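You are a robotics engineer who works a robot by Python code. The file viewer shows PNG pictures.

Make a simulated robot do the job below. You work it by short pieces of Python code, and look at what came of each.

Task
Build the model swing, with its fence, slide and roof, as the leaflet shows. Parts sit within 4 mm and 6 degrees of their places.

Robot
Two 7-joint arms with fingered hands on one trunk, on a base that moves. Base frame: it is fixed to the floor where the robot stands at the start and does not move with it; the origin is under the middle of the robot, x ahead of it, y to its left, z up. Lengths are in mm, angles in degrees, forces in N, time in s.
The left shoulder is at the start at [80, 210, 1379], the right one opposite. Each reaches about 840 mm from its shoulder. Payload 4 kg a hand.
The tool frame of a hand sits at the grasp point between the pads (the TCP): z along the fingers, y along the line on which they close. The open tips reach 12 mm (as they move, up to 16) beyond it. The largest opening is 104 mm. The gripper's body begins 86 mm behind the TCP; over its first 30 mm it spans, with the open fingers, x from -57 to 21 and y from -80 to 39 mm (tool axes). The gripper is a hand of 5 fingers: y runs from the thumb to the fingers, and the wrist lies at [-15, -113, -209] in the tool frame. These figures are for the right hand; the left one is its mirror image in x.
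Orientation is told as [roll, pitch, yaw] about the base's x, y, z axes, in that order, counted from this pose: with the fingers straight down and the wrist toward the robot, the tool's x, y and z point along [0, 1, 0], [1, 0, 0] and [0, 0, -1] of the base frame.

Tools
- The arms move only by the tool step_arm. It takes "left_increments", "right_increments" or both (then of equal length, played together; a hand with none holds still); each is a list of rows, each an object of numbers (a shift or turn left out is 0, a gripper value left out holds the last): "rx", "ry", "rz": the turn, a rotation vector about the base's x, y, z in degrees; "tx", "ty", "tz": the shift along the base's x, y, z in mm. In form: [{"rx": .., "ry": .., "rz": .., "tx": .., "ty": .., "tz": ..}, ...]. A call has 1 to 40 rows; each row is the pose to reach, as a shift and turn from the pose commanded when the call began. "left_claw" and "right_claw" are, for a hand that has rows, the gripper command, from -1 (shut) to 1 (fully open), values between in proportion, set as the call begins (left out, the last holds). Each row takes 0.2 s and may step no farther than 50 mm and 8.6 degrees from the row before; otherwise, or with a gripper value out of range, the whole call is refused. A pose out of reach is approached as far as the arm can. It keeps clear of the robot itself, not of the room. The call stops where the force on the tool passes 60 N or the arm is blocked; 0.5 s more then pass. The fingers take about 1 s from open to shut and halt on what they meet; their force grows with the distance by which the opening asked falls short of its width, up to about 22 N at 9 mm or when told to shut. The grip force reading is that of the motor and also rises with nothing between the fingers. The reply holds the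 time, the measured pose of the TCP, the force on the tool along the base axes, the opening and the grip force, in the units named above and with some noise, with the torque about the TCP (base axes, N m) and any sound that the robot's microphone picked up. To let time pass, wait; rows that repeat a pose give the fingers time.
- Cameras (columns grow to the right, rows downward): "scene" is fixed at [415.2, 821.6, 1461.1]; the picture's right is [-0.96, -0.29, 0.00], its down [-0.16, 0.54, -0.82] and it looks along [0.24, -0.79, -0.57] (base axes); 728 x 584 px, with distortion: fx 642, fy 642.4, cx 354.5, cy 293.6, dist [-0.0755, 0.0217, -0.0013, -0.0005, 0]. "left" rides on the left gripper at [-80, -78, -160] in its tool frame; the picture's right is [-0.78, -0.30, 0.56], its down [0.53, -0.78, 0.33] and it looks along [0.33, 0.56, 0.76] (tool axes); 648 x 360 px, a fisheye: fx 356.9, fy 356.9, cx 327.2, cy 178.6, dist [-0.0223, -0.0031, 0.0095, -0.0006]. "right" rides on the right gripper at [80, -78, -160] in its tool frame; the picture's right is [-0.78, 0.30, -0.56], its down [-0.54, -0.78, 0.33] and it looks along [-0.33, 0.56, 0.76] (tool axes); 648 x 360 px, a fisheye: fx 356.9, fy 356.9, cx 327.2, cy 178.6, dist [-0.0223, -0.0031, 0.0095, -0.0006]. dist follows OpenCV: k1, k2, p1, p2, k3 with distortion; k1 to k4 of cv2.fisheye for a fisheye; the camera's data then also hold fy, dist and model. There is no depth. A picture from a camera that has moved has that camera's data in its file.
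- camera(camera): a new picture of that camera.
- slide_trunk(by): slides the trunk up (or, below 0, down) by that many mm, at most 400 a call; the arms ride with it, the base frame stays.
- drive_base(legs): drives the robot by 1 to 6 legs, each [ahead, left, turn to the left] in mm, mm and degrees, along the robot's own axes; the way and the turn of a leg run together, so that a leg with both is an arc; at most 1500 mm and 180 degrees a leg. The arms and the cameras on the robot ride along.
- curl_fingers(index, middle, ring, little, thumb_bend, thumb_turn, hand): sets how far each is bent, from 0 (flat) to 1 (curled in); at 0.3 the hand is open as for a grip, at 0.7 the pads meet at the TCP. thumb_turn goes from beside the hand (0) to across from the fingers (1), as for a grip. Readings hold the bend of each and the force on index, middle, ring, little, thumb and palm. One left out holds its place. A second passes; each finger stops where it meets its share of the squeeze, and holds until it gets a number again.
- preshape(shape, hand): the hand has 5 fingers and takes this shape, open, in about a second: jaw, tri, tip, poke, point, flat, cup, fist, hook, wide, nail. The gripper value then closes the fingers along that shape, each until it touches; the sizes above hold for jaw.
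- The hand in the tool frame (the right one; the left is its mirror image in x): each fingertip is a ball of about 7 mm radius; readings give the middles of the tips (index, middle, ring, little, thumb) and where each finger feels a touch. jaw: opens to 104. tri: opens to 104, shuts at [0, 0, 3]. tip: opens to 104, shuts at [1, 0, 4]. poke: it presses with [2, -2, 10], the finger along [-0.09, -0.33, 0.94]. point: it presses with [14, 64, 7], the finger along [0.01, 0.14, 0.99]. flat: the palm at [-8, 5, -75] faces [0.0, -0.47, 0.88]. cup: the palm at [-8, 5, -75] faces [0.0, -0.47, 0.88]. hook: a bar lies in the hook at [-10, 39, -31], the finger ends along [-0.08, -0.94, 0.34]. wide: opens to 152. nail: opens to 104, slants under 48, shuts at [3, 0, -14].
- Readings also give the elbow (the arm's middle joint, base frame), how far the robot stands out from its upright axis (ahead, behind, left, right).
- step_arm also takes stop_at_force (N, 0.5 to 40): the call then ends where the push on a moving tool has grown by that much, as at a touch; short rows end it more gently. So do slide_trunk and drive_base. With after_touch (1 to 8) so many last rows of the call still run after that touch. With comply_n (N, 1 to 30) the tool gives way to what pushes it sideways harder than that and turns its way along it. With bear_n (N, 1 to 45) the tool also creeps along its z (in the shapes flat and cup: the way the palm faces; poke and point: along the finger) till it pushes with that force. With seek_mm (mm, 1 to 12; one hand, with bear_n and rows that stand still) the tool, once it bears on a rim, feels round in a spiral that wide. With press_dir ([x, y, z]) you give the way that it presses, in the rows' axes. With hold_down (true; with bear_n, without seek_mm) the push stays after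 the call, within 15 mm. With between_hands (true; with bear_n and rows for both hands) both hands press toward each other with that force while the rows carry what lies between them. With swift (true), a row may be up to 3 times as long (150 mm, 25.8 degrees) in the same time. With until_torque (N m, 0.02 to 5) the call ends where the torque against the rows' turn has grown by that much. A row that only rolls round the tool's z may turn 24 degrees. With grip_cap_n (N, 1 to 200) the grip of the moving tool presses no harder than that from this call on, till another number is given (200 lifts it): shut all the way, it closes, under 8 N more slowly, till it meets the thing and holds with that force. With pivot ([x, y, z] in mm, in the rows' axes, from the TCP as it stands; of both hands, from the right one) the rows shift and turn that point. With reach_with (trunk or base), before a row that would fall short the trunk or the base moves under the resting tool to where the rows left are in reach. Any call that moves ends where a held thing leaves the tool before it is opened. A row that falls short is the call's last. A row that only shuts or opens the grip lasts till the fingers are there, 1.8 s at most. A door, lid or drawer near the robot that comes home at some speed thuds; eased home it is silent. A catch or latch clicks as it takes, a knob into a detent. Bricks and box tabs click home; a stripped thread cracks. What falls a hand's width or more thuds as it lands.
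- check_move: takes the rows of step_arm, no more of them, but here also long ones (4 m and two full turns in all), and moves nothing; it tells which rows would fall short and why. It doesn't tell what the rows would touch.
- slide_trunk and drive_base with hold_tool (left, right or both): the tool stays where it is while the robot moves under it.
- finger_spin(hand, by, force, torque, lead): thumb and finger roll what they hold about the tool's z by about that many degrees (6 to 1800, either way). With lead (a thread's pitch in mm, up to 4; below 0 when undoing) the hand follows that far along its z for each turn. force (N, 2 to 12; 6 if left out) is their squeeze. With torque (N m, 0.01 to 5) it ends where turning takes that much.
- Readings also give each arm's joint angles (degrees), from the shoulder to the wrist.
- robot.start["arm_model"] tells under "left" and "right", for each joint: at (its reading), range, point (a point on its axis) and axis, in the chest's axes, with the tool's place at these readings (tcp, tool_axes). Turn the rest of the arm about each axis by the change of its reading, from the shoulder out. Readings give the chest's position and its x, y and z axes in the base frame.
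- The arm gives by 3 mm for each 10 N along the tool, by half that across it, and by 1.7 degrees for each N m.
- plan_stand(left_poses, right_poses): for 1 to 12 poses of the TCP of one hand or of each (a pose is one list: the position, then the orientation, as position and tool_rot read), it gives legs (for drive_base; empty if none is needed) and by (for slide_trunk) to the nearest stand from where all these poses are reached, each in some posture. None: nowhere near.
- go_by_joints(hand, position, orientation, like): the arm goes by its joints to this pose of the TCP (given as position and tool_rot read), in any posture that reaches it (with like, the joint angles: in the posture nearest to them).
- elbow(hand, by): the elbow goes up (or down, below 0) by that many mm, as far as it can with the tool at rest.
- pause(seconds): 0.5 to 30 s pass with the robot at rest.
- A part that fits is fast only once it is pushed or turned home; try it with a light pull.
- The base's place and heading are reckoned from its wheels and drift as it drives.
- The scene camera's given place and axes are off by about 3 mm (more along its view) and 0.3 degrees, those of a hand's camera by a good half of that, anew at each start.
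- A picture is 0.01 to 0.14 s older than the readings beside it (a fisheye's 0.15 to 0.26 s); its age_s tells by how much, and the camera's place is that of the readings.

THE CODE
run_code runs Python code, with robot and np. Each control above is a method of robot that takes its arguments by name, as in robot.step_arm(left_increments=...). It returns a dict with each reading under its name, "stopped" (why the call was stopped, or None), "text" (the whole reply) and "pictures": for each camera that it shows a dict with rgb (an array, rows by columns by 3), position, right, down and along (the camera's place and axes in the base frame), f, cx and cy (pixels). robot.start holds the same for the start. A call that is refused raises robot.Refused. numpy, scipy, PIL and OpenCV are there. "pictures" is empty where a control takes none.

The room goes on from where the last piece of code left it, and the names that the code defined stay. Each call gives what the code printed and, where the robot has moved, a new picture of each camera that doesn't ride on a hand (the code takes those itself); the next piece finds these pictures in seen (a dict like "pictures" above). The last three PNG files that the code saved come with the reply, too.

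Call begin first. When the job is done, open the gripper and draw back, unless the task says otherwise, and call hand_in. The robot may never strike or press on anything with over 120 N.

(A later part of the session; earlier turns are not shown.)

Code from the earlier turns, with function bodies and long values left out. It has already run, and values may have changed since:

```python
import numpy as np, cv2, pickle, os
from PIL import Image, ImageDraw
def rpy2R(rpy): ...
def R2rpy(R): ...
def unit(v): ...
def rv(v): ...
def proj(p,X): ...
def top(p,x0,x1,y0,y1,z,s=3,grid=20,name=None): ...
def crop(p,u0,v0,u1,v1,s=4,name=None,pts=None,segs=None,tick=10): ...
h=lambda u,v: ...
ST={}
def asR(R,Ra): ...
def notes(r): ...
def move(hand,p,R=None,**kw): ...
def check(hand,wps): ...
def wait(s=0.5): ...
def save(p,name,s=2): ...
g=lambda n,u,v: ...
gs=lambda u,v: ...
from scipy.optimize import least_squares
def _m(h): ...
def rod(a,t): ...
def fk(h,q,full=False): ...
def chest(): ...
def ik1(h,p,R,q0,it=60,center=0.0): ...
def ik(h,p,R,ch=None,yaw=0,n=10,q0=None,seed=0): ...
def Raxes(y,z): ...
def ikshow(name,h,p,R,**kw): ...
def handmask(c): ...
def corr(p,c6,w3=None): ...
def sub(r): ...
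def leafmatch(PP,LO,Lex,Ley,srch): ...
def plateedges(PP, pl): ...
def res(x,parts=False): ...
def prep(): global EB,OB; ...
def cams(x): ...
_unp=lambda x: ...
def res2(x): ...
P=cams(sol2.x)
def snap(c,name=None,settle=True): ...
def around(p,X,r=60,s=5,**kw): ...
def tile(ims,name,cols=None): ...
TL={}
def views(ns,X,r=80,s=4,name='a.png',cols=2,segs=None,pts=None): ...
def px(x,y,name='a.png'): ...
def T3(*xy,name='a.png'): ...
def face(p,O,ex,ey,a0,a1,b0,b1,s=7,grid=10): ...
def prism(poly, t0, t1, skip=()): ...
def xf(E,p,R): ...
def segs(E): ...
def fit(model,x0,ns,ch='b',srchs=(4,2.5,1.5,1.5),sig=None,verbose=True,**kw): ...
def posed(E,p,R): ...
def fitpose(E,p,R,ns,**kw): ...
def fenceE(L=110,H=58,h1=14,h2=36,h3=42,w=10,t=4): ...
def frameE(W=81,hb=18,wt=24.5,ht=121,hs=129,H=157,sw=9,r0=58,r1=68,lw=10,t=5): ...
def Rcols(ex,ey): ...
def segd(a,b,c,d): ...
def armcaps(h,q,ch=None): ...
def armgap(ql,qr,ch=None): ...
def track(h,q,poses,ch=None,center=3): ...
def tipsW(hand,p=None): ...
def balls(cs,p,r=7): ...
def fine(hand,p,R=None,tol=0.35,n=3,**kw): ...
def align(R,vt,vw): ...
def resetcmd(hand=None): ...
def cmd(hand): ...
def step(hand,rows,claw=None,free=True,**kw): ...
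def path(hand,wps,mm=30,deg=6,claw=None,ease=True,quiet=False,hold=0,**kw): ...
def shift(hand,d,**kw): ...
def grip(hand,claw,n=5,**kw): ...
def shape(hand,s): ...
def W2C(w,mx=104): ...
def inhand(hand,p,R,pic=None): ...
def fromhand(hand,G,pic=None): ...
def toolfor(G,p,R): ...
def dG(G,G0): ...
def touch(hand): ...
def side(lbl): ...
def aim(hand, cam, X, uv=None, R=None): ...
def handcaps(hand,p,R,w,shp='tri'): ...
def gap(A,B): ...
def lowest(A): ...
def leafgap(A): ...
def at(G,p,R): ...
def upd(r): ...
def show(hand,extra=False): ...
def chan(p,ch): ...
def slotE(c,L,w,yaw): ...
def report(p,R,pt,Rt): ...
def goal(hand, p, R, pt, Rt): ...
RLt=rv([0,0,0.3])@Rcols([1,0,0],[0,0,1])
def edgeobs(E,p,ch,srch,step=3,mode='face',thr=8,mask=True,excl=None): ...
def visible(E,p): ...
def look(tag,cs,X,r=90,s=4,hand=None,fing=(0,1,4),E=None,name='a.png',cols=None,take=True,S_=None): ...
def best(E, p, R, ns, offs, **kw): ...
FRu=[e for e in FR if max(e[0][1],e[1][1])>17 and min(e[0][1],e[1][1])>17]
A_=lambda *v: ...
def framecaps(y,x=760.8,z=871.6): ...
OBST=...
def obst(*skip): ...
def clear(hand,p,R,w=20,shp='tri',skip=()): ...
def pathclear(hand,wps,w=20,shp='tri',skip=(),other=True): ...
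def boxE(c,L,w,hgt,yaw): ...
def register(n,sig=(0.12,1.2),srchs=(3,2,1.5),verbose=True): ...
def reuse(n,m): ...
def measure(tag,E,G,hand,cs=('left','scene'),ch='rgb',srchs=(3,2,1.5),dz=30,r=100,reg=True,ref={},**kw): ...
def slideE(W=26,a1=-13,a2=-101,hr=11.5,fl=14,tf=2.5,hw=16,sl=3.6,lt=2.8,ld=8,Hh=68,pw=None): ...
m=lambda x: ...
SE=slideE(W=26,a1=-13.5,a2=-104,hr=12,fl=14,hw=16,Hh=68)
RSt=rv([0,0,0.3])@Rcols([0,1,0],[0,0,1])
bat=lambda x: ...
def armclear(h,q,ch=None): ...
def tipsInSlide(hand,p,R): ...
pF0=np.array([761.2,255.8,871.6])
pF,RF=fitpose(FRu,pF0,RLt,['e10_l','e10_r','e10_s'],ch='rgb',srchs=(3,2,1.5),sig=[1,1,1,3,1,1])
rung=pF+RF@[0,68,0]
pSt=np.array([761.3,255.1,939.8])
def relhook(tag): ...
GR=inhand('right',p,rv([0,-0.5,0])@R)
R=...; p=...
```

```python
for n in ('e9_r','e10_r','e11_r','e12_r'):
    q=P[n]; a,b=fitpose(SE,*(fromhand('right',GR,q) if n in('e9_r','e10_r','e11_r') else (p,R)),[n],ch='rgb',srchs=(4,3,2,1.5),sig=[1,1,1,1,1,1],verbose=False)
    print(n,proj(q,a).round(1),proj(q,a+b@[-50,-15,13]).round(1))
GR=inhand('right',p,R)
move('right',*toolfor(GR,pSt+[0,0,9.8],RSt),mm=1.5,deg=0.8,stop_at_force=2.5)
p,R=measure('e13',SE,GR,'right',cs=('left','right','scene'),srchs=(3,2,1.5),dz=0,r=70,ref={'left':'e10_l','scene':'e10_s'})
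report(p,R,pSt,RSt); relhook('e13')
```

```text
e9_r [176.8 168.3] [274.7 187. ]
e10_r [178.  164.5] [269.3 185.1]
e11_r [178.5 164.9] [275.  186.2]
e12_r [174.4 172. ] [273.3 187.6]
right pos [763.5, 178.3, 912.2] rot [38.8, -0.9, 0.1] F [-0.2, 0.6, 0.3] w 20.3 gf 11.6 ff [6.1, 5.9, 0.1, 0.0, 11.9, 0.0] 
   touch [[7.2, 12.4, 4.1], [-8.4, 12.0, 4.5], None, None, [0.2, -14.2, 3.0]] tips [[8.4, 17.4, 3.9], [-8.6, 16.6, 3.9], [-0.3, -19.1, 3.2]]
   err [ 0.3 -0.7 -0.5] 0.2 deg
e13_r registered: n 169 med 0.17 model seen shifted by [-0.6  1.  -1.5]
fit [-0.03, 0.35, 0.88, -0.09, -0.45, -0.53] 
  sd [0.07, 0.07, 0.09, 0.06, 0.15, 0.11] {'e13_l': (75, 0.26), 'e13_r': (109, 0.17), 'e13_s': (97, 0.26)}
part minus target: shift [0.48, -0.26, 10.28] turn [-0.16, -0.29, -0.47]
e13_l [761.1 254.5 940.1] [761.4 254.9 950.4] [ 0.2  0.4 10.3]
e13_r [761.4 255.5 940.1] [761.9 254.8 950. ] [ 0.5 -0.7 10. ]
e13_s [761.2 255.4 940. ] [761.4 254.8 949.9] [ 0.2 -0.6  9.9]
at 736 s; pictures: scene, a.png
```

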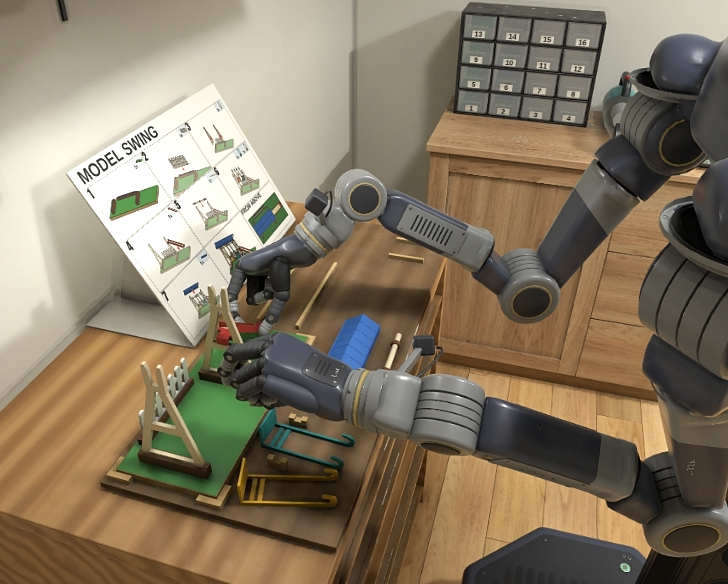

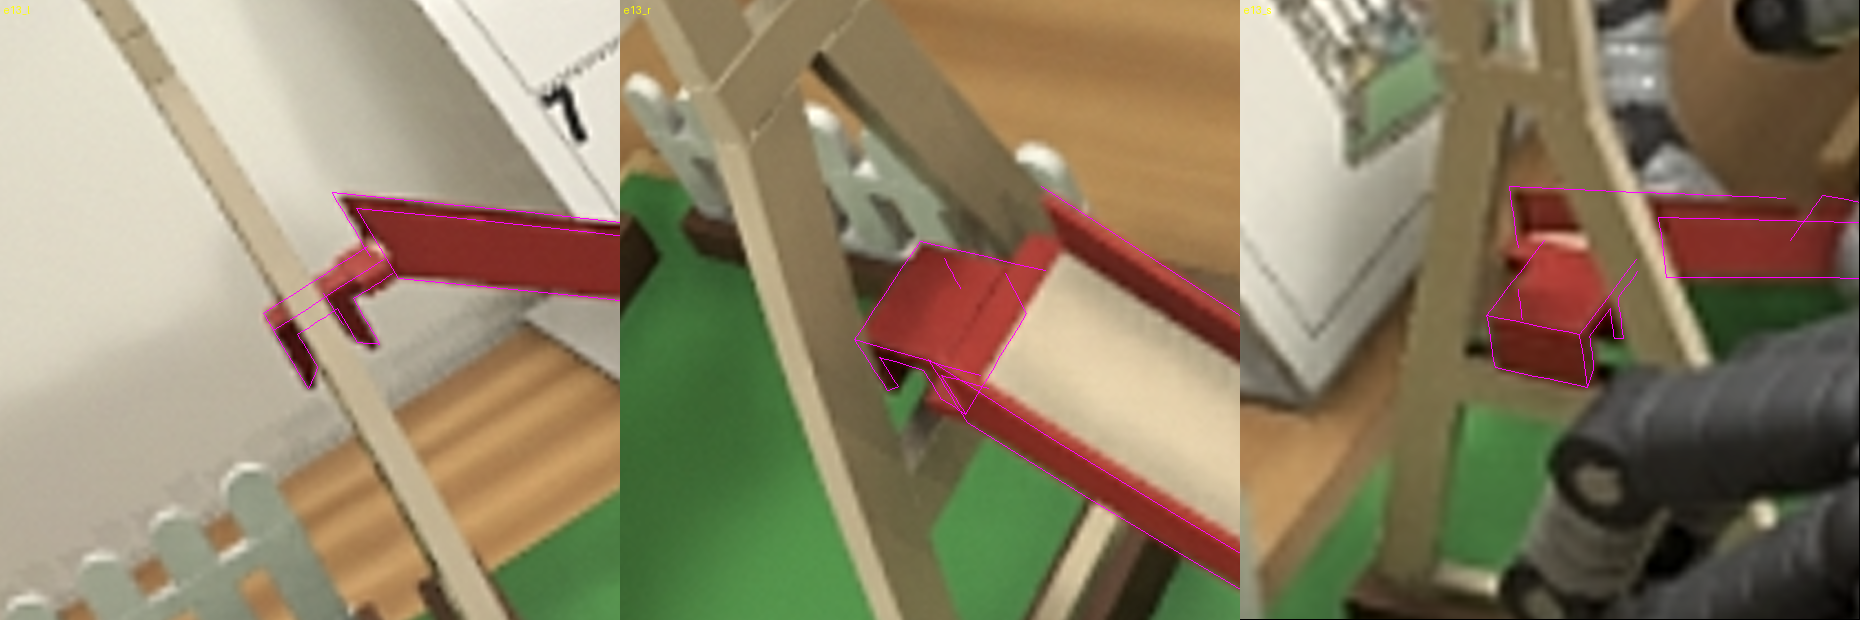

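```python
GR=inhand('right',p,R)
r=move('right',*toolfor(GR,pSt+[0,0.2,-0.8],RSt),mm=1,stop_at_force=2.0,ease=False)
p,R=measure('e14',SE,GR,'right',cs=('left','right','scene'),srchs=(3,2,1.5),dz=0,r=70,ref={'left':'e10_l','scene':'e10_s'})
report(p,R,pSt,RSt); relhook('e14'); print(ST['right_mean force'], 'foot z',(p+R@[-111,-68,0]).round(1))
```

```text
right pos [763.3, 178.4, 902.4] rot [38.7, -0.7, 0.7] F [0.2, -0.4, 0.2] w 20.2 gf 11.9 ff [6.4, 5.0, 0.1, 0.0, 11.5, 0.0] 
   touch [[8.4, 12.7, 3.7], [-8.1, 12.4, 3.5], None, None, [1.0, -13.8, 3.3]] tips [[8.4, 17.4, 3.9], [-8.6, 16.6, 3.9], [0.9, -18.9, 2.9]]
   err [-0.3 -0.5  1.3] 0.3 deg
e14_r registered: n 174 med 0.16 model seen shifted by [-0.9  1.2 -0.3]
fit [1.67, 0.38, 0.74, 0.36, 0.38, -1.39] 
  sd [0.07, 0.06, 0.08, 0.05, 0.16, 0.11] {'e14_l': (74, 0.14), 'e14_r': (112, 0.16), 'e14_s': (95, 0.51)}
part minus target: shift [1.09, 0.16, 0.8] turn [0.1, 0.29, -1.25]
e14_l [761.2 254.5 940.1] [761.9 255.3 940.7] [0.7 0.8 0.6]
e14_r [761.5 255.4 940.1] [762.3 255.1 940.8] [ 0.8 -0.3  0.7]
e14_s [760.9 255.7 940. ] [761.9 255.3 940.3] [ 1.  -0.4  0.4]
[-0.05, -0.07, 0.77] foot z [760.2 144.4 872.4]
at 739 s; pictures: scene, a.png
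```

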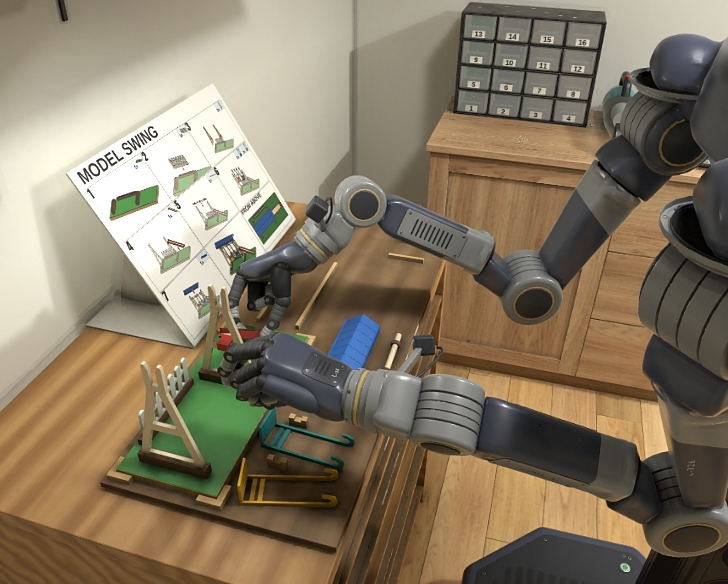

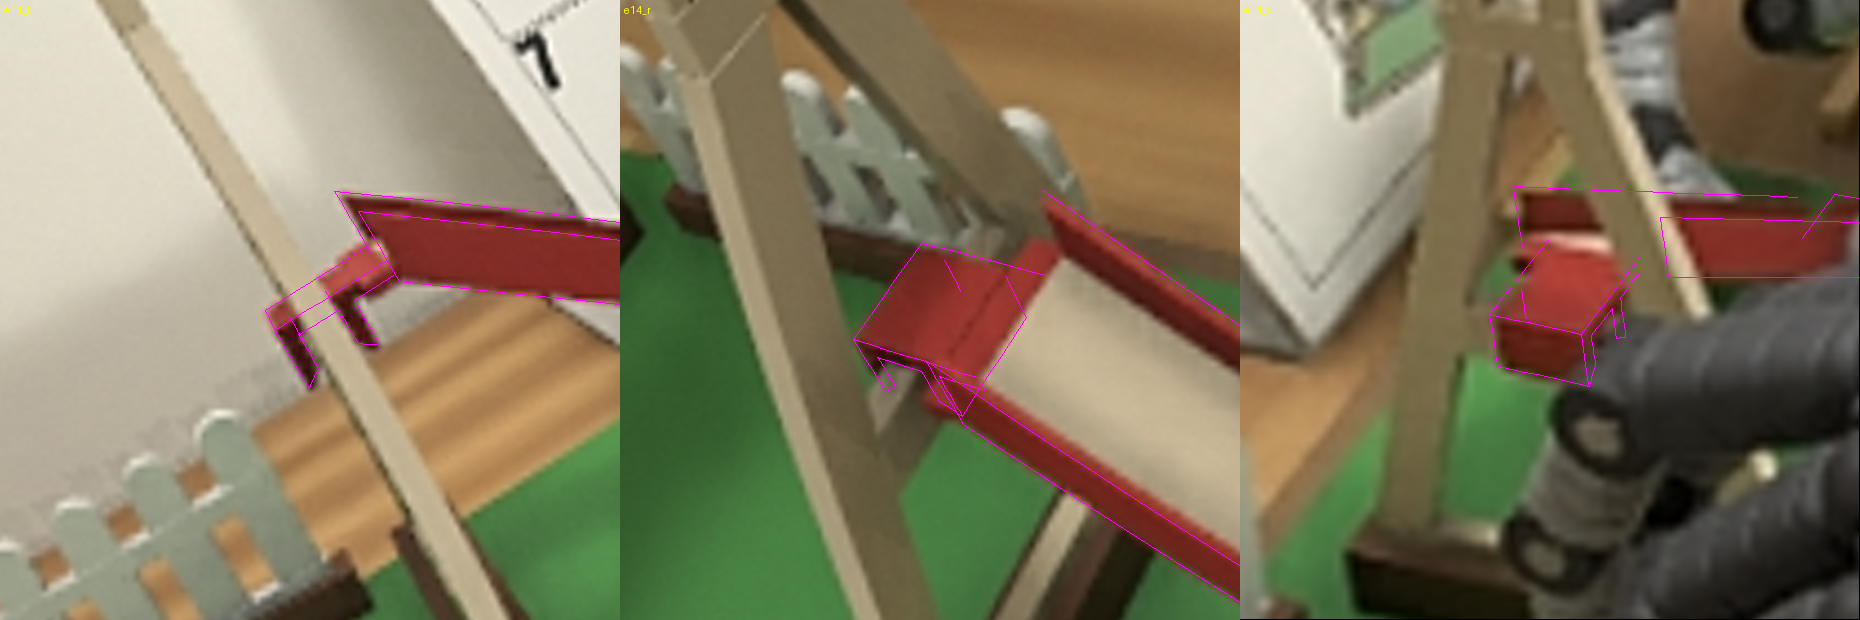

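```python
r=shift('right',[-0.2,0,-0.7],mm=0.4,stop_at_force=1.5,ease=False,hold=2); print(ST.get('right_mean force'))
grip('right',W2C(27),4); grip('right',W2C(42),4)
pR,RR_=cmd('right')
move('right',pR-RR_[:,2]*35+[0,0,5],None,mm=8,stop_at_force=3)
p,R=measure('e15',SE,(p,R),None,cs=('left','right','scene'),srchs=(3,2,1.5),dz=-15,r=100,ref={'left':'e10_l','scene':'e10_s'})
report(p,R,pSt,RSt); relhook('e15'); print('foot',(p+R@[-111,-68,0]).round(1))
```

```text
>> stopped in row 4 (right hand): the force on the tool changed by as much as was asked; the commanded pose now lies on the row's line, as far along as the tool got
right pos [763.7, 178.1, 902.5] rot [38.7, -0.7, 0.7] F [0.7, -0.7, 0.7] w 20.2 gf 12.2 ff [6.6, 5.1, 0.1, 0.0, 11.4, 0.1] STOPPED
   touch [[9.9, 13.2, 3.5], [-8.9, 11.7, 4.3], None, None, [0.1, -13.9, 2.9]] tips [[8.6, 17.6, 4.4], [-8.6, 16.6, 3.9], [0.9, -18.9, 2.9]]
   err [ 0.3 -0.7  1.9] 0.2 deg
[-0.9, 0.51, 1.5]
right pos [763.7, 178.3, 902.3] rot [38.7, -0.7, 0.7] F [-0.9, -0.4, 0.1] w 27.4 gf 0.0 ff [0.0, 0.0, 0.0, 0.1, 0.1, 0.1] 
right pos [763.7, 178.3, 902.3] rot [38.7, -0.7, 0.7] F [0.2, -0.4, -0.4] w 40.5 gf 0.1 ff [0.0, 0.1, 0.0, 0.1, 0.0, 0.0] 
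right pos [764.3, 156.7, 934.1] rot [38.7, -0.7, 0.7] F [-0.9, -0.2, -0.7] w 40.5 gf 0.0 ff [0.1, 0.1, 0.0, 0.1, 0.1, 0.0] 
   err [ 0.7  0.5 -0.7] 0.0 deg
e15_r registered: n 191 med 0.20 model seen shifted by [-1.   1.7 -0.1]
fit [-0.44, -0.11, -0.14, 0.02, -0.51, 0.51] 
  sd [0.06, 0.07, 0.08, 0.05, 0.17, 0.13] {'e15_l': (82, 0.14), 'e15_r': (109, 0.15), 'e15_s': (100, 0.37)}
part minus target: shift [0.65, 0.05, 0.66] turn [0.13, -0.22, -0.74]
e15_l [761.1 254.7 940.1] [761.4 255.2 940.6] [0.3 0.5 0.5]
e15_r [761.3 255.6 940. ] [761.7 254.8 940.9] [ 0.4 -0.8  0.9]
e15_s [761.  255.8 940. ] [761.7 255.1 940.3] [ 0.7 -0.7  0.3]
foot [761.3 144.3 872.2]
at 747 s; pictures: scene, a.png
```

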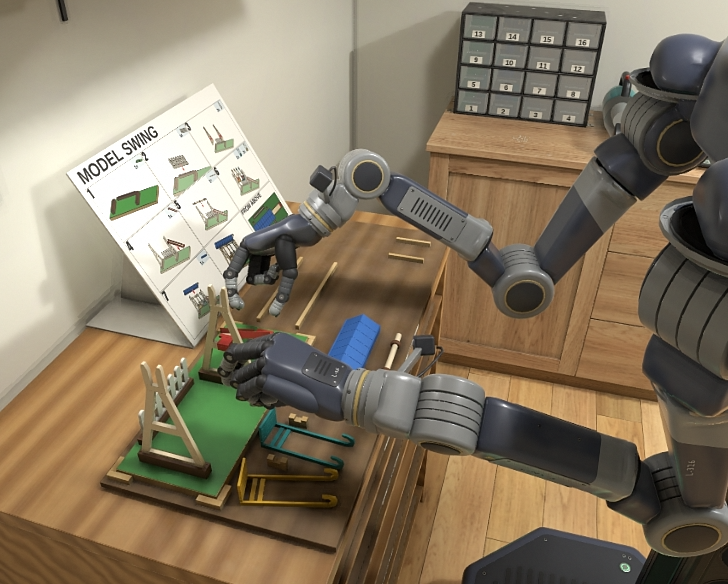

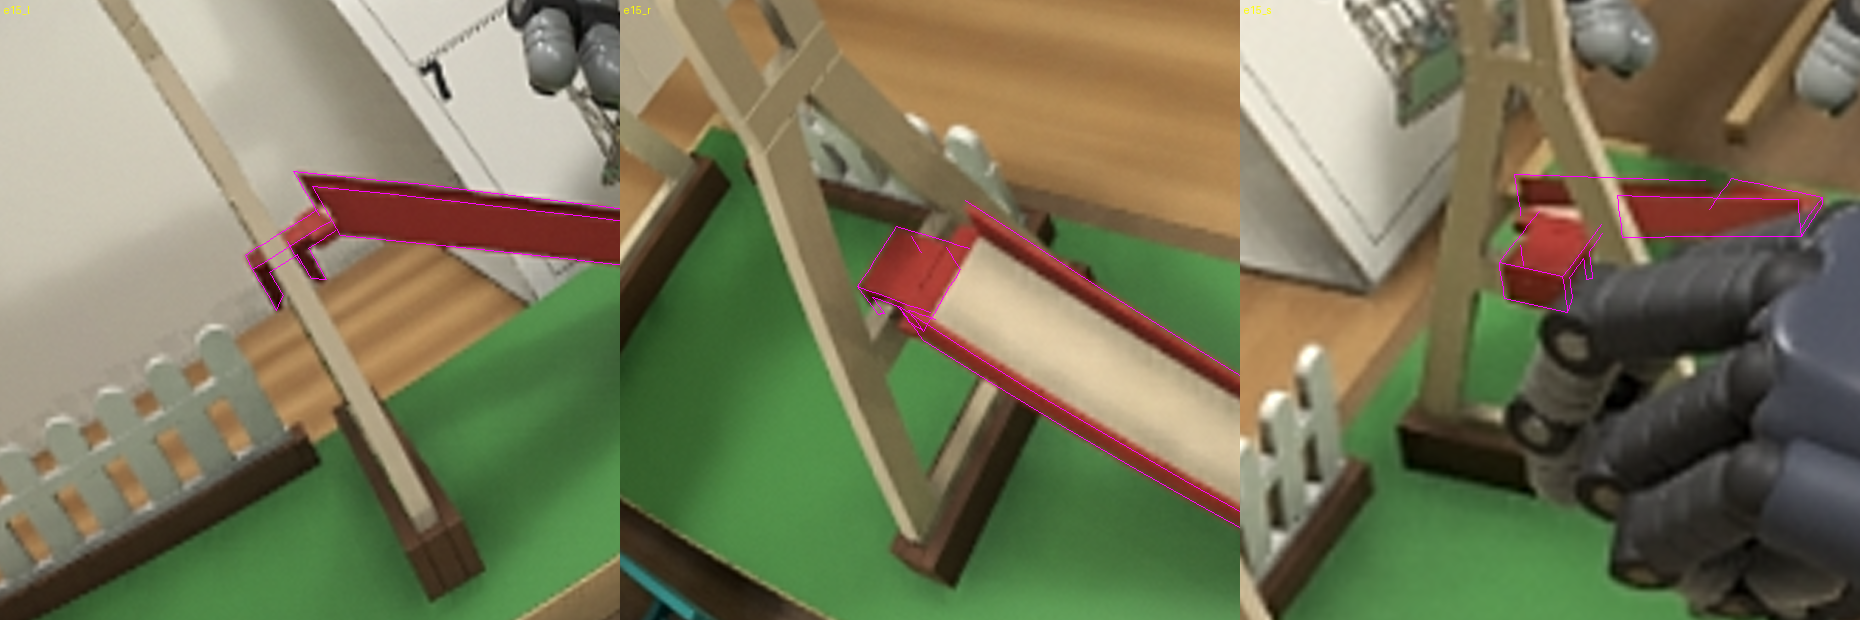

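```python
pSfin,RSfin=p,R
OBST['slide']=[(A_(761+s_,245,945),A_(761+s_,150,876),7,'slide') for s_ in(-8,8)]
pR,RR_=cmd('right')
path('right',[(pR+[-30,-50,50],RR_),([640,0,1010],[10,0,0])],mm=30); 
path('left',[(cmd('left')[0]+[-40,0,30],None),([620,340,1000],[0,-20,0])],mm=30)
r=upd(robot.slide_trunk(by=80)); resetcmd(); show('left',True); show('right',True)
for cam,X,h_ in [((520,60,1040),(590,170,870),'right'),((520,270,1040),(590,170,870),'left')]:
    v=aim(h_,np.array(cam,float),X,None,rpy2R([0,0,0])); print(v[0].round(),R2rpy(v[1]),clear(h_,*v,40)); ikshow('',h_,*v)
```

```text
right pos [638.6, 0.5, 1010.7] rot [10.3, -0.3, -0.1] F [0.5, -0.1, 1.0] w 40.5 gf 0.0 ff [0.1, 0.1, 0.1, 0.1, 0.0, 0.0] 
   err [-1.4  0.5  0.7] 0.4 deg
left pos [618.8, 339.3, 1000.5] rot [0.4, -20.2, 0.1] F [-1.0, -0.4, -0.7] w 24.2 gf 0.0 ff [0.1, 0.1, 0.1, 0.0, 0.0, 0.0] 
   err [-1.2 -0.7  0.5] 0.5 deg
left pos [618.3, 339.5, 1079.3] rot [0.5, -20.1, 0.1] F [-0.1, 0.0, 0.1] w 24.2 gf 0.1 ff [0.1, 0.1, 0.0, 0.1, 0.0, 0.0] 
   q [43.5, 25.7, -40.5, 135.6, 13.5, -96.2, 12.0] elbow [329.2, 420.9, 969.9] chest [172.5, 119.1, 1243.3]
right pos [638.7, -0.1, 1089.6] rot [10.3, -0.3, -0.1] F [0.1, 0.0, -0.1] w 40.5 gf 0.0 ff [0.1, 0.1, 0.0, 0.0, 0.0, 0.1] 
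   q [20.4, 47.7, -33.0, 117.4, 27.1, -114.9, 37.0] elbow [445.5, -172.2, 1027.4] chest [172.5, 119.1, 1243.3]
[602.  74. 863.] [25.8 -1.6 11. ] ((np.float64(-26.1), 'ix0', 'roof'), (np.float64(849.5), 'md0'))
 right 
     margin 41 [-21.  -1.  12. 106.  24. -66.   4.] elbow [225. -96. 944.]
     margin 41 [ 35.  -2. -43. 106.  24. -67.   3.] elbow [224. -89. 944.]
     margin 29 [-78.  52. 113. 106.  -1. -78. -50.] elbow [ 282.  148. 1064.]
[601. 262. 863.] [-24.2  -1.  -10.6] ((np.float64(-26.2), 'ix0', 'roof'), (np.float64(848.6), 'md0'))
 left 
     margin 38 [  7.  -0.   4. 106.  33. -77. -13.] elbow [228. 325. 944.]
     margin 38 [ 48.  -0. -36. 106.  33. -77. -14.] elbow [228. 324. 944.]
     margin 32 [-75.  13.  96. 106.  26. -83. -25.] elbow [247. 258. 951.]
at 754 s; pictures: scene
```

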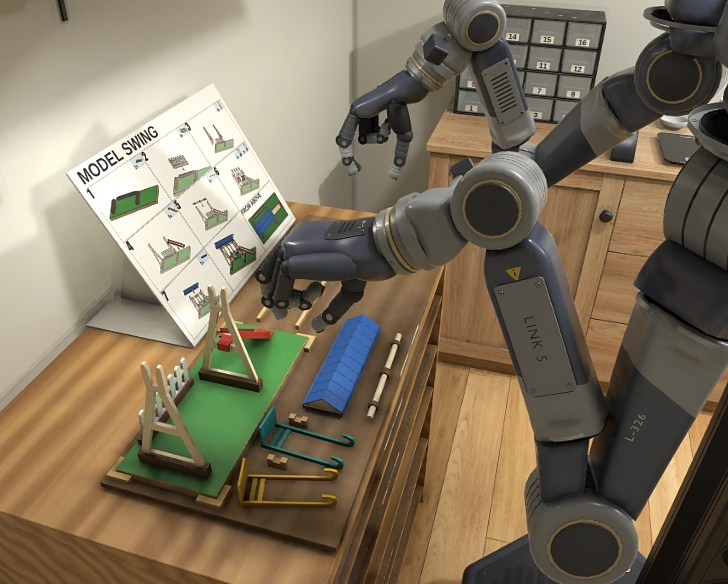

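```python
vr=aim('right',np.array((505,50,1100.)),(590,170,870),(190,190),rpy2R([0,0,0])); vl=aim('left',np.array((505,290,1100.)),(590,170,870),(460,190),rpy2R([0,0,0]))
print(vr[0],R2rpy(vr[1]),vl[0],R2rpy(vl[1]))
pathclear('right',[vr],40); pathclear('left',[vl],24); print(gap(handcaps('left',*vl,24),handcaps('right',*vr,40)))
ql=track('left',ST['left_joint angles'],[vl])[0]; qr=track('right',ST['right_joint angles'],[vr])[0]; print(armgap(ql,qr))
if clear('right',*vr,40)[0][0]>12 and clear('left',*vl,24)[0][0]>12:
    move('right',*vr); move('left',*vl)
    wait(0.5)
    for c in ('left','right','scene'): snap(c,'g1_'+c[0],False); register('g1_'+c[0])
    tile([save(P['g1_l'],None,2),save(P['g1_r'],None,2)],'a.png',1)
```

```text
[583.3  62.2 921.6] [25.8 -0.4 10.7] [582.2 275.8 921.3] [-26.3  -0.2 -11.1]
least gap (np.float64(28.7), 'md0', 'roof', [583.0, 62.0, 922.0]) lowest (np.float64(907.1), 'md0')
least gap (np.float64(34.1), 'md0', 'roof', [582.0, 276.0, 921.0]) lowest (np.float64(906.8), 'md0')
(np.float64(172.1), 'ix0', 'ix0')
190.00303640855876
right pos [582.1, 61.0, 923.3] rot [25.5, -0.2, 10.7] F [0.3, -0.1, -0.7] w 40.5 gf 0.0 ff [0.0, 0.0, 0.1, 0.0, 0.0, 0.0] 
   err [-1.2 -1.2  1.7] 0.3 deg
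left pos [582.3, 274.1, 919.1] rot [-26.8, 0.0, -11.1] F [-0.5, 0.2, 0.7] w 24.2 gf 0.1 ff [0.0, 0.0, 0.0, 0.0, 0.1, 0.0] 
   err [ 0.1 -1.7 -2.2] 0.6 deg
g1_l registered: n 173 med 0.24 model seen shifted by [-0.5 -0.6 -0.9]
g1_r registered: n 162 med 0.23 model seen shifted by [ 0.4 -0.5  0. ]
g1_s registered: n 284 med 0.23 model seen shifted by [-0.1  0.1 -0.1]
at 760 s; pictures: scene, a.png
```

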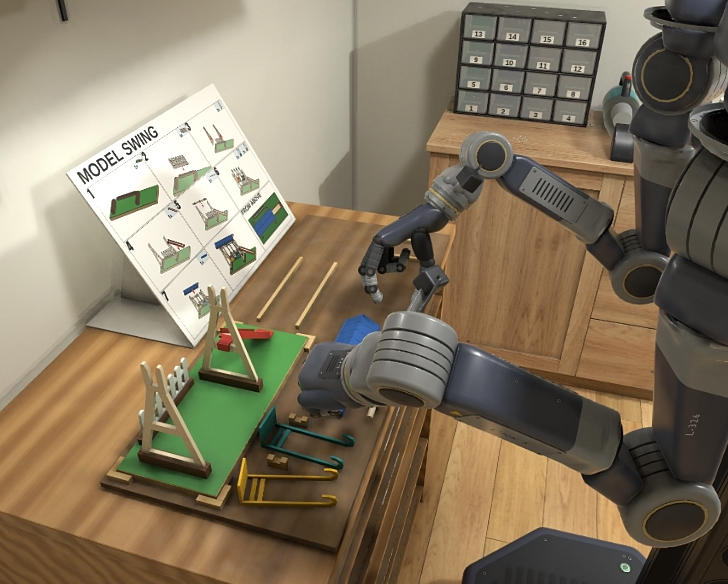

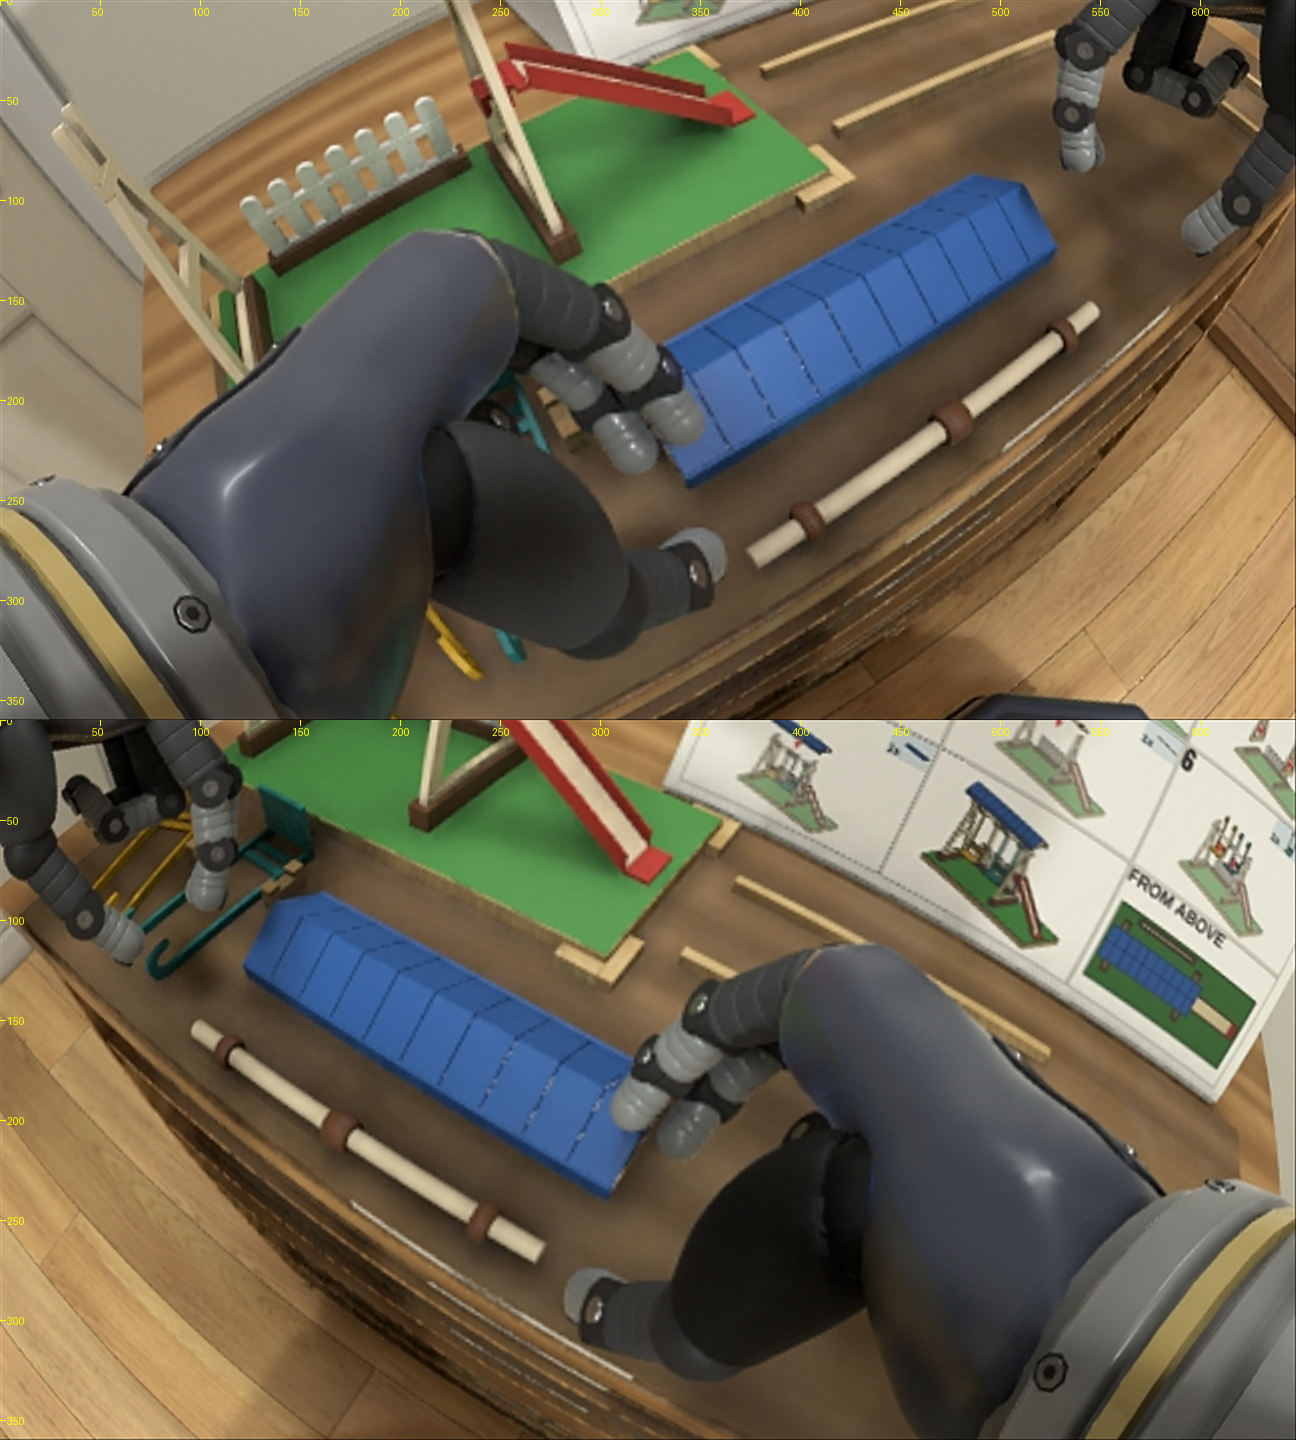

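```python
tile([top(P[n],545,600,70,275,867,s=9,grid=10) for n in ('g1_l','g1_r','s6')],'a.png',1)
```

```text
at 760 s; pictures: a.png
```

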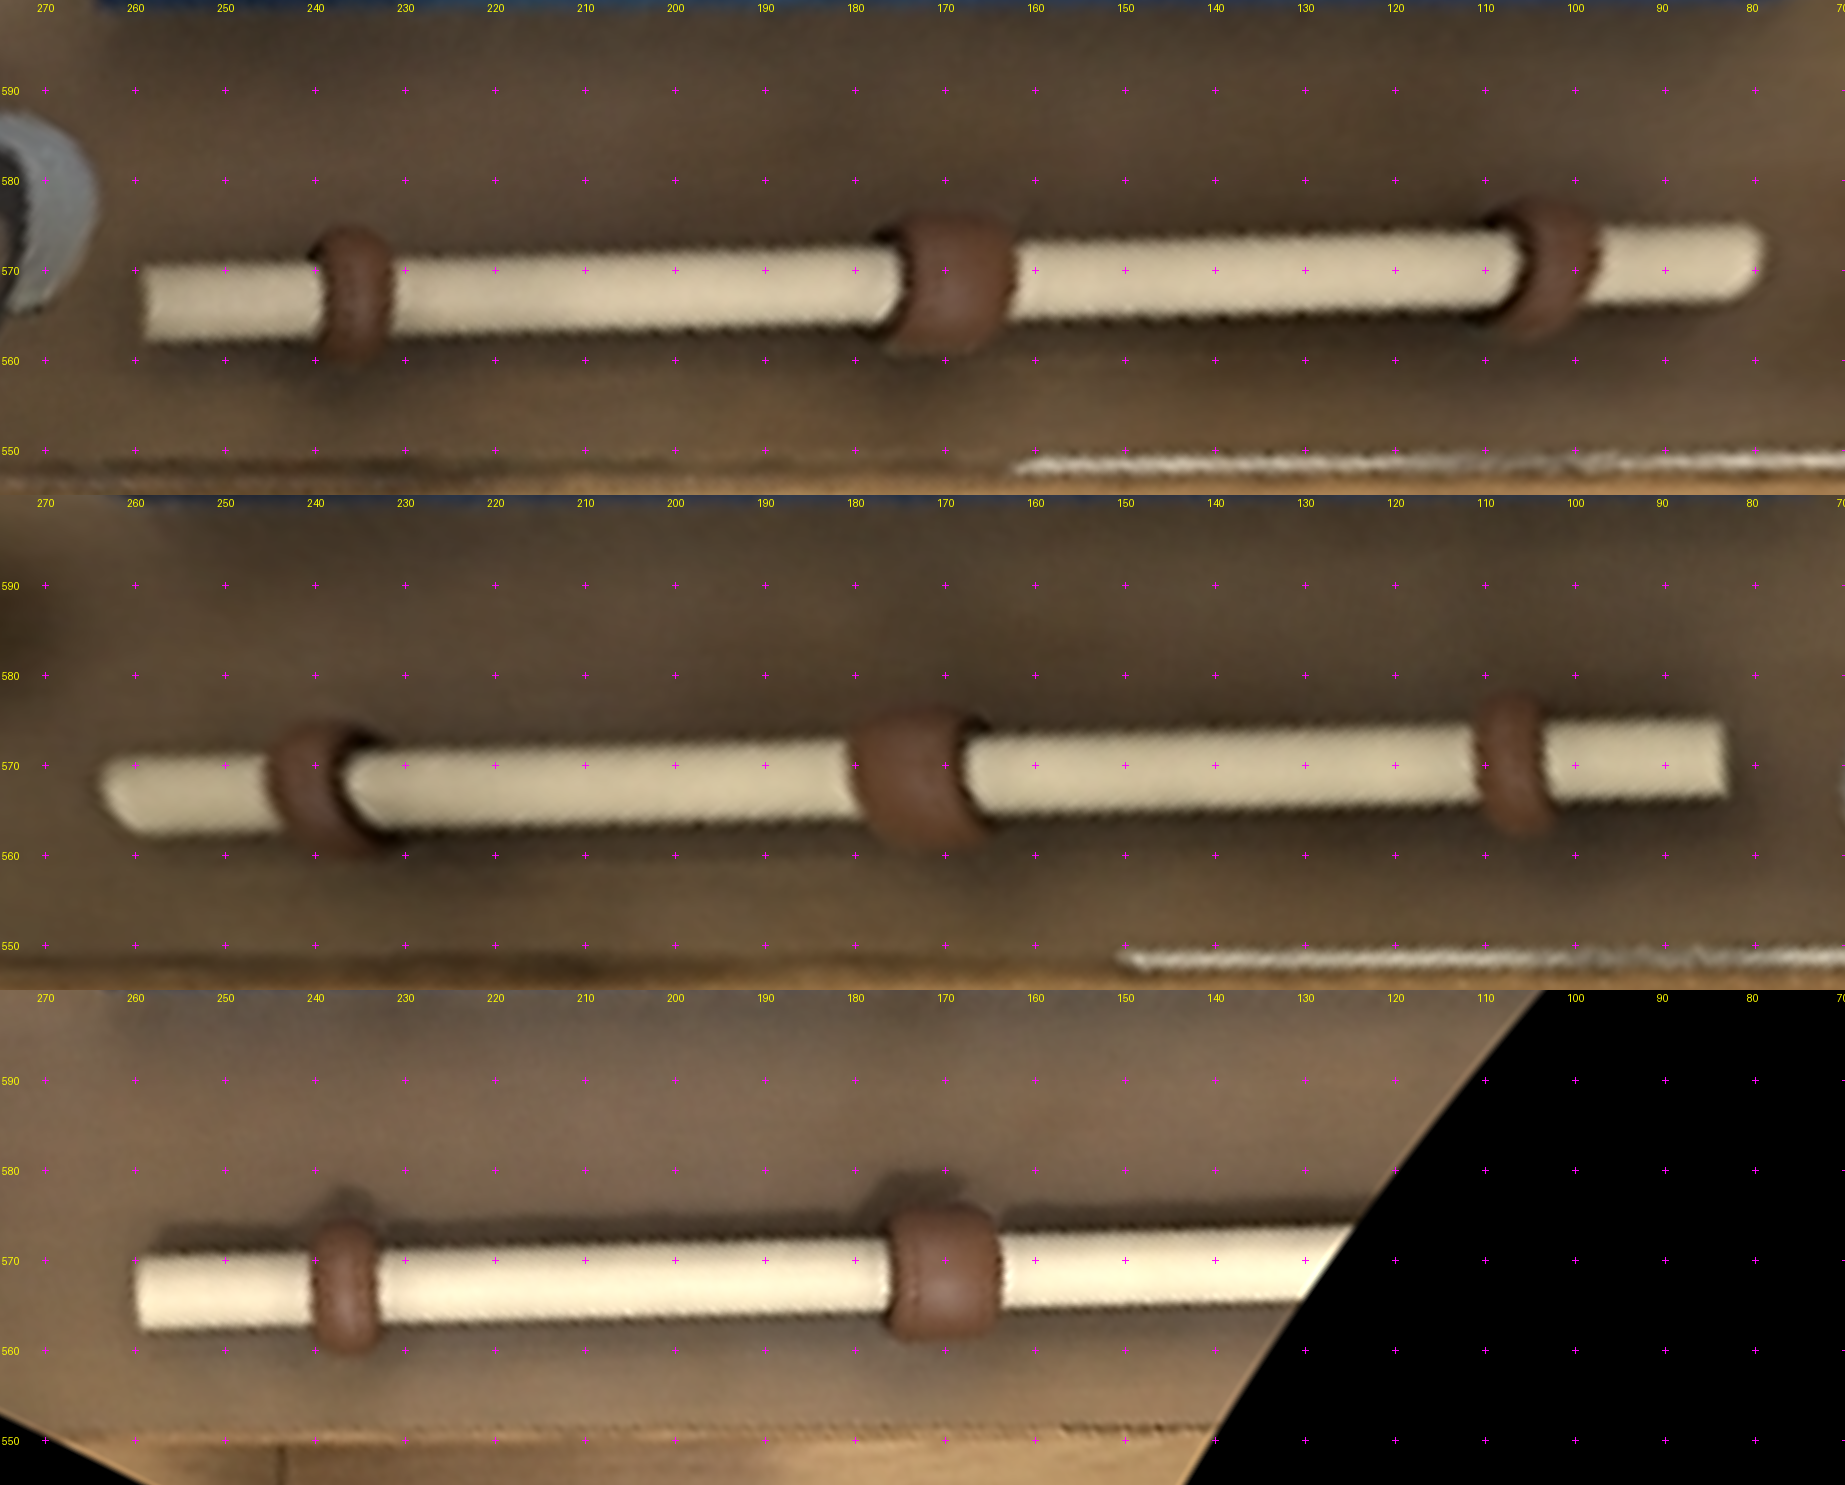

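```python
src='''
def fit2(model,x0,ns,ch='rgb',srchs=(3,2,1.5),sig=None,verbose=True,**kw):
    x=np.array(x0,float); x0=x.copy(); sig=np.full(len(x),20.) if sig is None else np.array(sig,float)
    for srch in srchs:
        O={}
        for n in ns:
            o=edgeobs(model(x,P[n]),P[n],ch,srch,**kw)
            if o: O[n]=[np.array(z) for z in zip(*o)]
        def rs(x,parts=False):
            r={}
            for n,(k,f,u,nn) in O.items():
                E=model(x,P[n]); A=np.array([e[0] for e in E]); B=np.array([e[1] for e in E]); r[n]=((proj(P[n],A[k]+(B[k]-A[k])*f[:,None])-u)*nn).sum(1)
            if parts: return r
            return np.concatenate(list(r.values())+[(x-x0)/sig*0.3])
        s=least_squares(rs,x,loss='cauchy',f_scale=max(0.3,srch/5),x_scale=1.0,max_nfev=30); x=s.x
    if verbose:
        r=rs(x,True); sd=0.3*np.sqrt(np.diag(np.linalg.inv(s.jac.T@s.jac+1e-9*np.eye(len(x)))))
        print('fit',np.round(x,2).tolist(),'\\n  sd',np.round(sd,2).tolist(),{n:(len(v),round(float(np.median(abs(v))),2)) for n,v in r.items()})
    return x
BD=[89,6,62,69.3,4]
def beamE(c,d,pic,D=None):
    L,c0,c1,c2,r=BD if D is None else D; d=unit(d); o=pic['position']; v=o-c; v=unit(v-d*(v@d)); s=np.cross(d,v); E=[]
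    def add(a,b): w=unit(o-(a+b)/2); E.append((a,b,w,w))
    for sg in(-1,1):
        for a,b in[(c0+5,c1-5),(c2+5,L-1)]:
            for q in(-1,1): add(c+d*sg*a+s*q*r,c+d*sg*b+s*q*r)
        for a in(c0,c1,c2,L):
            X=c+d*sg*a; tow=(o-X)@d*sg*(1 if a in(c0,c2) else -1)
            if a!=L and tow<-0.05*np.linalg.norm(o-X): continue
            for t0,t1 in[(-50,-17),(-17,17),(17,50)]:
                f=lambda t:X+r*(v*np.cos(np.radians(t))+s*np.sin(np.radians(t))); add(f(t0),f(t1))
    return E
def fitbeam(c,d,ns,sig=None,**kw):
    d=unit(d); ex=unit(np.cross(d,[0,0,1])); ez=np.cross(ex,d); f=lambda x:(c+x[:3],unit(d+ex*x[3]/89+ez*x[4]/89))
    x=fit2(lambda x,pic:beamE(*f(x),pic),np.zeros(5),ns,sig=sig,**kw); return f(x)
def lookE(ns,X,Ef,r=100,s=3,cols=None,name='a.png',hand=None,fing=(0,1,4)):
    ims=[];L=[]
    for n in ns:
        p=P[n]; u,v=proj(p,X); rr=r if p['cam']!='scene' else int(r*0.55); ss=s*r/rr; u0,v0=int(u-rr),int(v-rr); sg=segs(visible(Ef(p),p)) if Ef else []
        for hd in ([] if hand is None else [hand] if isinstance(hand,str) else hand): sg=sg+balls(tipsW(hd,p)[list(fing)],p)
        ims.append(crop(p,u0,v0,u0+2*rr,v0+2*rr,ss,segs=sg,tick=0)); ImageDraw.Draw(ims[-1]).text((4,4),n,fill=(255,255,0)); L.append((n,u0,v0,ss))
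    cols=cols or len(ns); TL[name]=(L,max(i.width for i in ims),cols); tile(ims,name,cols)
def snaps(tag,cs=('left','right','scene'),reg=True,ref={}):
    wait(0.5); ns=[]
    for c in cs:
        snap(c,tag+'_'+c[0],False); ns.append(tag+'_'+c[0])
        if c in ref: reuse(ns[-1],ref[c])
        elif reg: register(ns[-1])
    return ns
'''
open('lib21.py','w').write(src); exec(src)
cB,dB=fitbeam(np.array([569,171,867.]),[-0.023,1,0],['g1_l','g1_r'])
x=fit2(lambda x,pic:beamE(cB+x[5:],dB,pic,x[:5]),BD+[0,0,0],['g1_l','g1_r','s6'],sig=[3,3,3,3,1,1,1,1])
print(cB,dB.round(4).tolist())
lookE(['g1_l','g1_r'],cB,lambda pic:beamE(cB,dB,pic),r=110,s=4.2)
```

```text
fit [-0.33, -0.0, -0.17, -0.41, 0.69] 
  sd [0.07, 0.12, 0.21, 0.08, 0.24] {'g1_l': (91, 0.14), 'g1_r': (90, 0.16)}
fit [87.98, 5.64, 61.55, 68.86, 3.9, -0.07, 0.31, 0.22] 
  sd [0.08, 0.1, 0.15, 0.12, 0.02, 0.03, 0.06, 0.13] {'g1_l': (91, 0.13), 'g1_r': (91, 0.1), 's6': (65, 0.1)}
[568.7 171.  866.8] [-0.0276, 0.9996, 0.0078]
at 760 s; pictures: a.png
```

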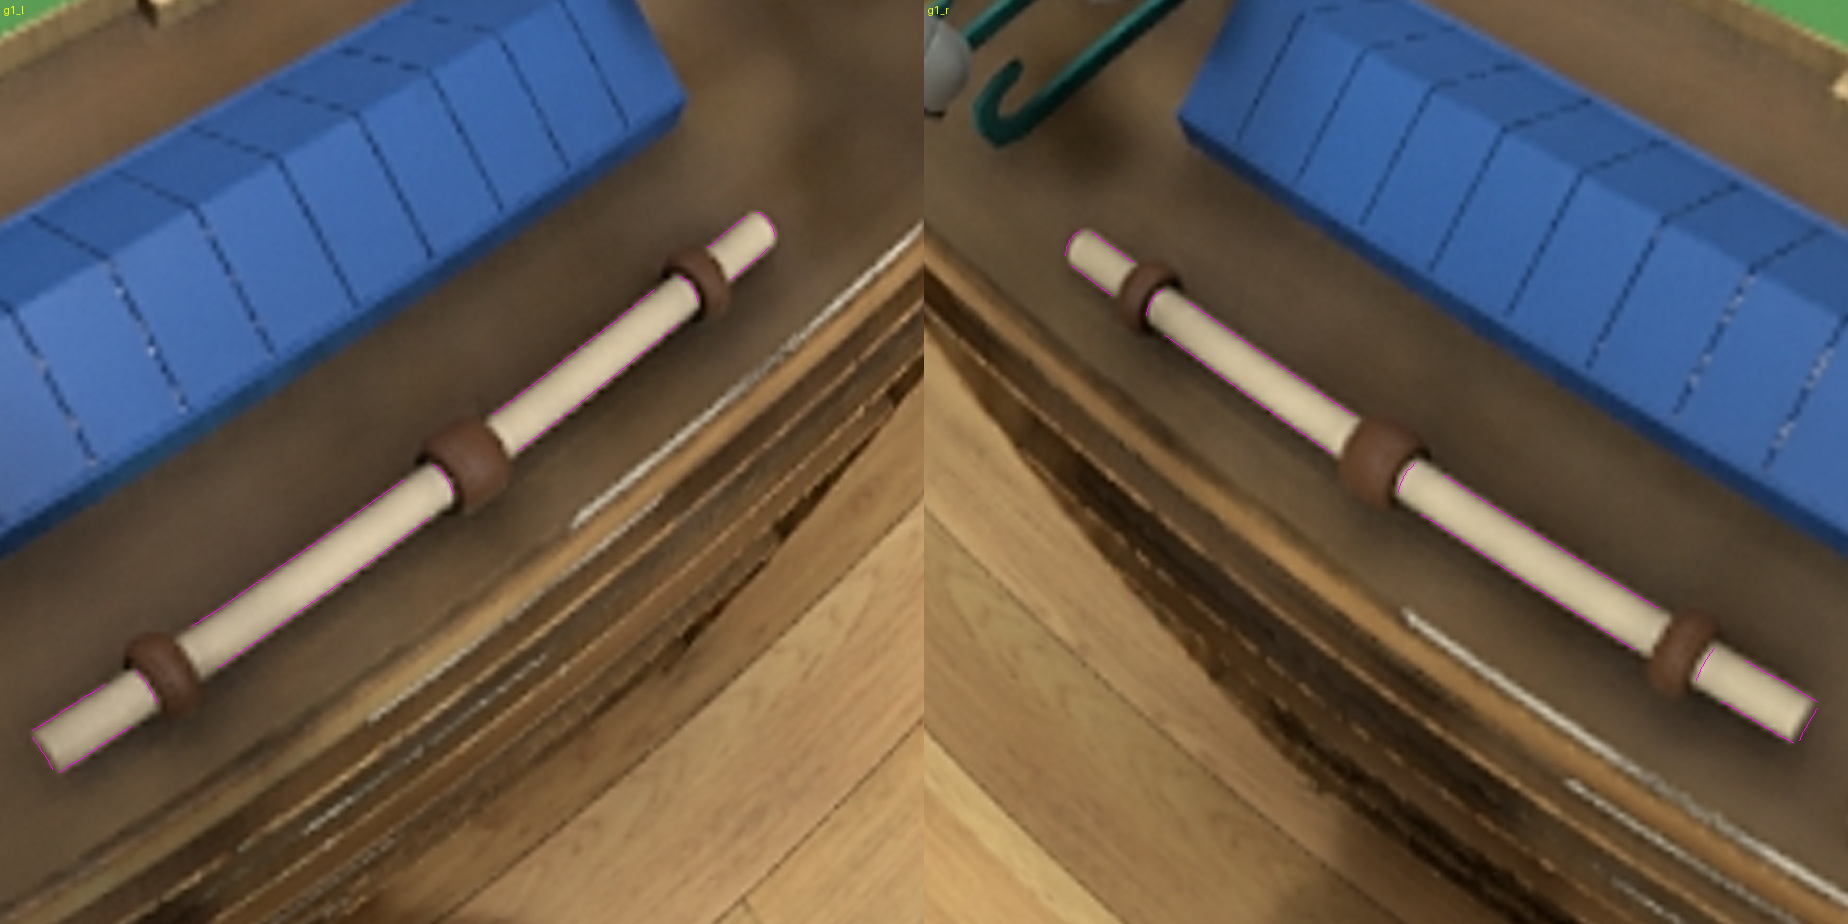

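```python
BD=[88,5.7,61.6,68.9,3.9]; cB=np.array([568.7,171.1,867.]); dB=unit([-0.0276,1,0])
RB=rpy2R([0,0,1.6]); pB=cB+RB[:,1]*0.5; pB[2]=873.5
vr=aim('right',np.array((500,-30,1070.)),(570,170,870),(190,190),rpy2R([0,0,0])); print(vr[0],R2rpy(vr[1]),clear('right',*vr,40),gap(handcaps('left',pB,RB,23),handcaps('right',*vr,40)))
vr=(vr[0]+[0,0,max(0,905-vr[0][2])],vr[1])
pathclear('right',[vr],40); move('right',*vr)
wl=[(pB+[0,20,45],RB),(pB+[0,0,16],RB)]; pathclear('left',wl,23); check('left',wl+[(pB,RB)])
path('left',wl,mm=20,claw=W2C(23)); show('left',True)
ns=snaps('g2',('left','right'),reg=False)
c_,d_=fitbeam(cB,dB,['g2_l'],sig=[2,2,0.3,2,0.2]); print('left sees',c_,d_.round(3).tolist())
lookE(ns,cB,lambda pic:beamE(c_,d_,pic),r=110,s=4.2,hand='left')
```

```text
[572.   39.5 902.4] [41.5 -3.6 16.6] ((np.float64(31.5), 'md0', 'roof'), (np.float64(888.0), 'md0')) (np.float64(81.1), 'cam', 'cam')
least gap (np.float64(29.7), 'md0', 'roof', [577.0, 50.0, 914.0]) lowest (np.float64(890.5), 'md0')
right pos [571.0, 42.4, 903.6] rot [41.3, -4.0, 16.8] F [0.2, -0.5, 0.1] w 40.5 gf 0.0 ff [0.0, 0.0, 0.0, 0.0, 0.0, 0.0] 
   err [-1.   2.9 -1.4] 0.5 deg
least gap (np.float64(13.4), 'md1', 'roof', [569.0, 171.0, 890.0]) lowest (np.float64(878.5), 'ix0')
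every row is in reach
left fingertips at the last pose, as now bent (base frame): [[588.0, 164.0, 871.0], [589.0, 181.0, 871.0], [562.0, 197.0, 931.0], [561.0, 208.0, 937.0], [550.0, 172.0, 872.0]]
left pos [568.6, 170.1, 887.9] rot [0.2, 0.0, 1.6] F [-1.0, -0.1, 0.1] w 24.2 gf 0.0 ff [0.1, 0.1, 0.0, 0.1, 0.1, 0.0] 
   err [-0.6 -1.  -1.6] 0.2 deg
left pos [568.6, 170.1, 887.9] rot [0.2, 0.0, 1.6] F [-1.0, -0.1, 0.1] w 24.2 gf 0.0 ff [0.1, 0.1, 0.0, 0.1, 0.1, 0.0] 
   q [23.7, 5.9, -62.8, 114.4, -18.5, -88.3, 37.4] elbow [262.1, 355.7, 943.9] chest [172.3, 118.9, 1243.4]
fit [0.54, -0.25, 0.16, 0.15, -0.03] 
  sd [0.12, 0.07, 0.26, 0.14, 0.2] {'g2_l': (51, 0.09)}
left sees [569.2 170.9 867.2] [-0.026, 1.0, -0.0]
at 765 s; pictures: scene, a.png
```

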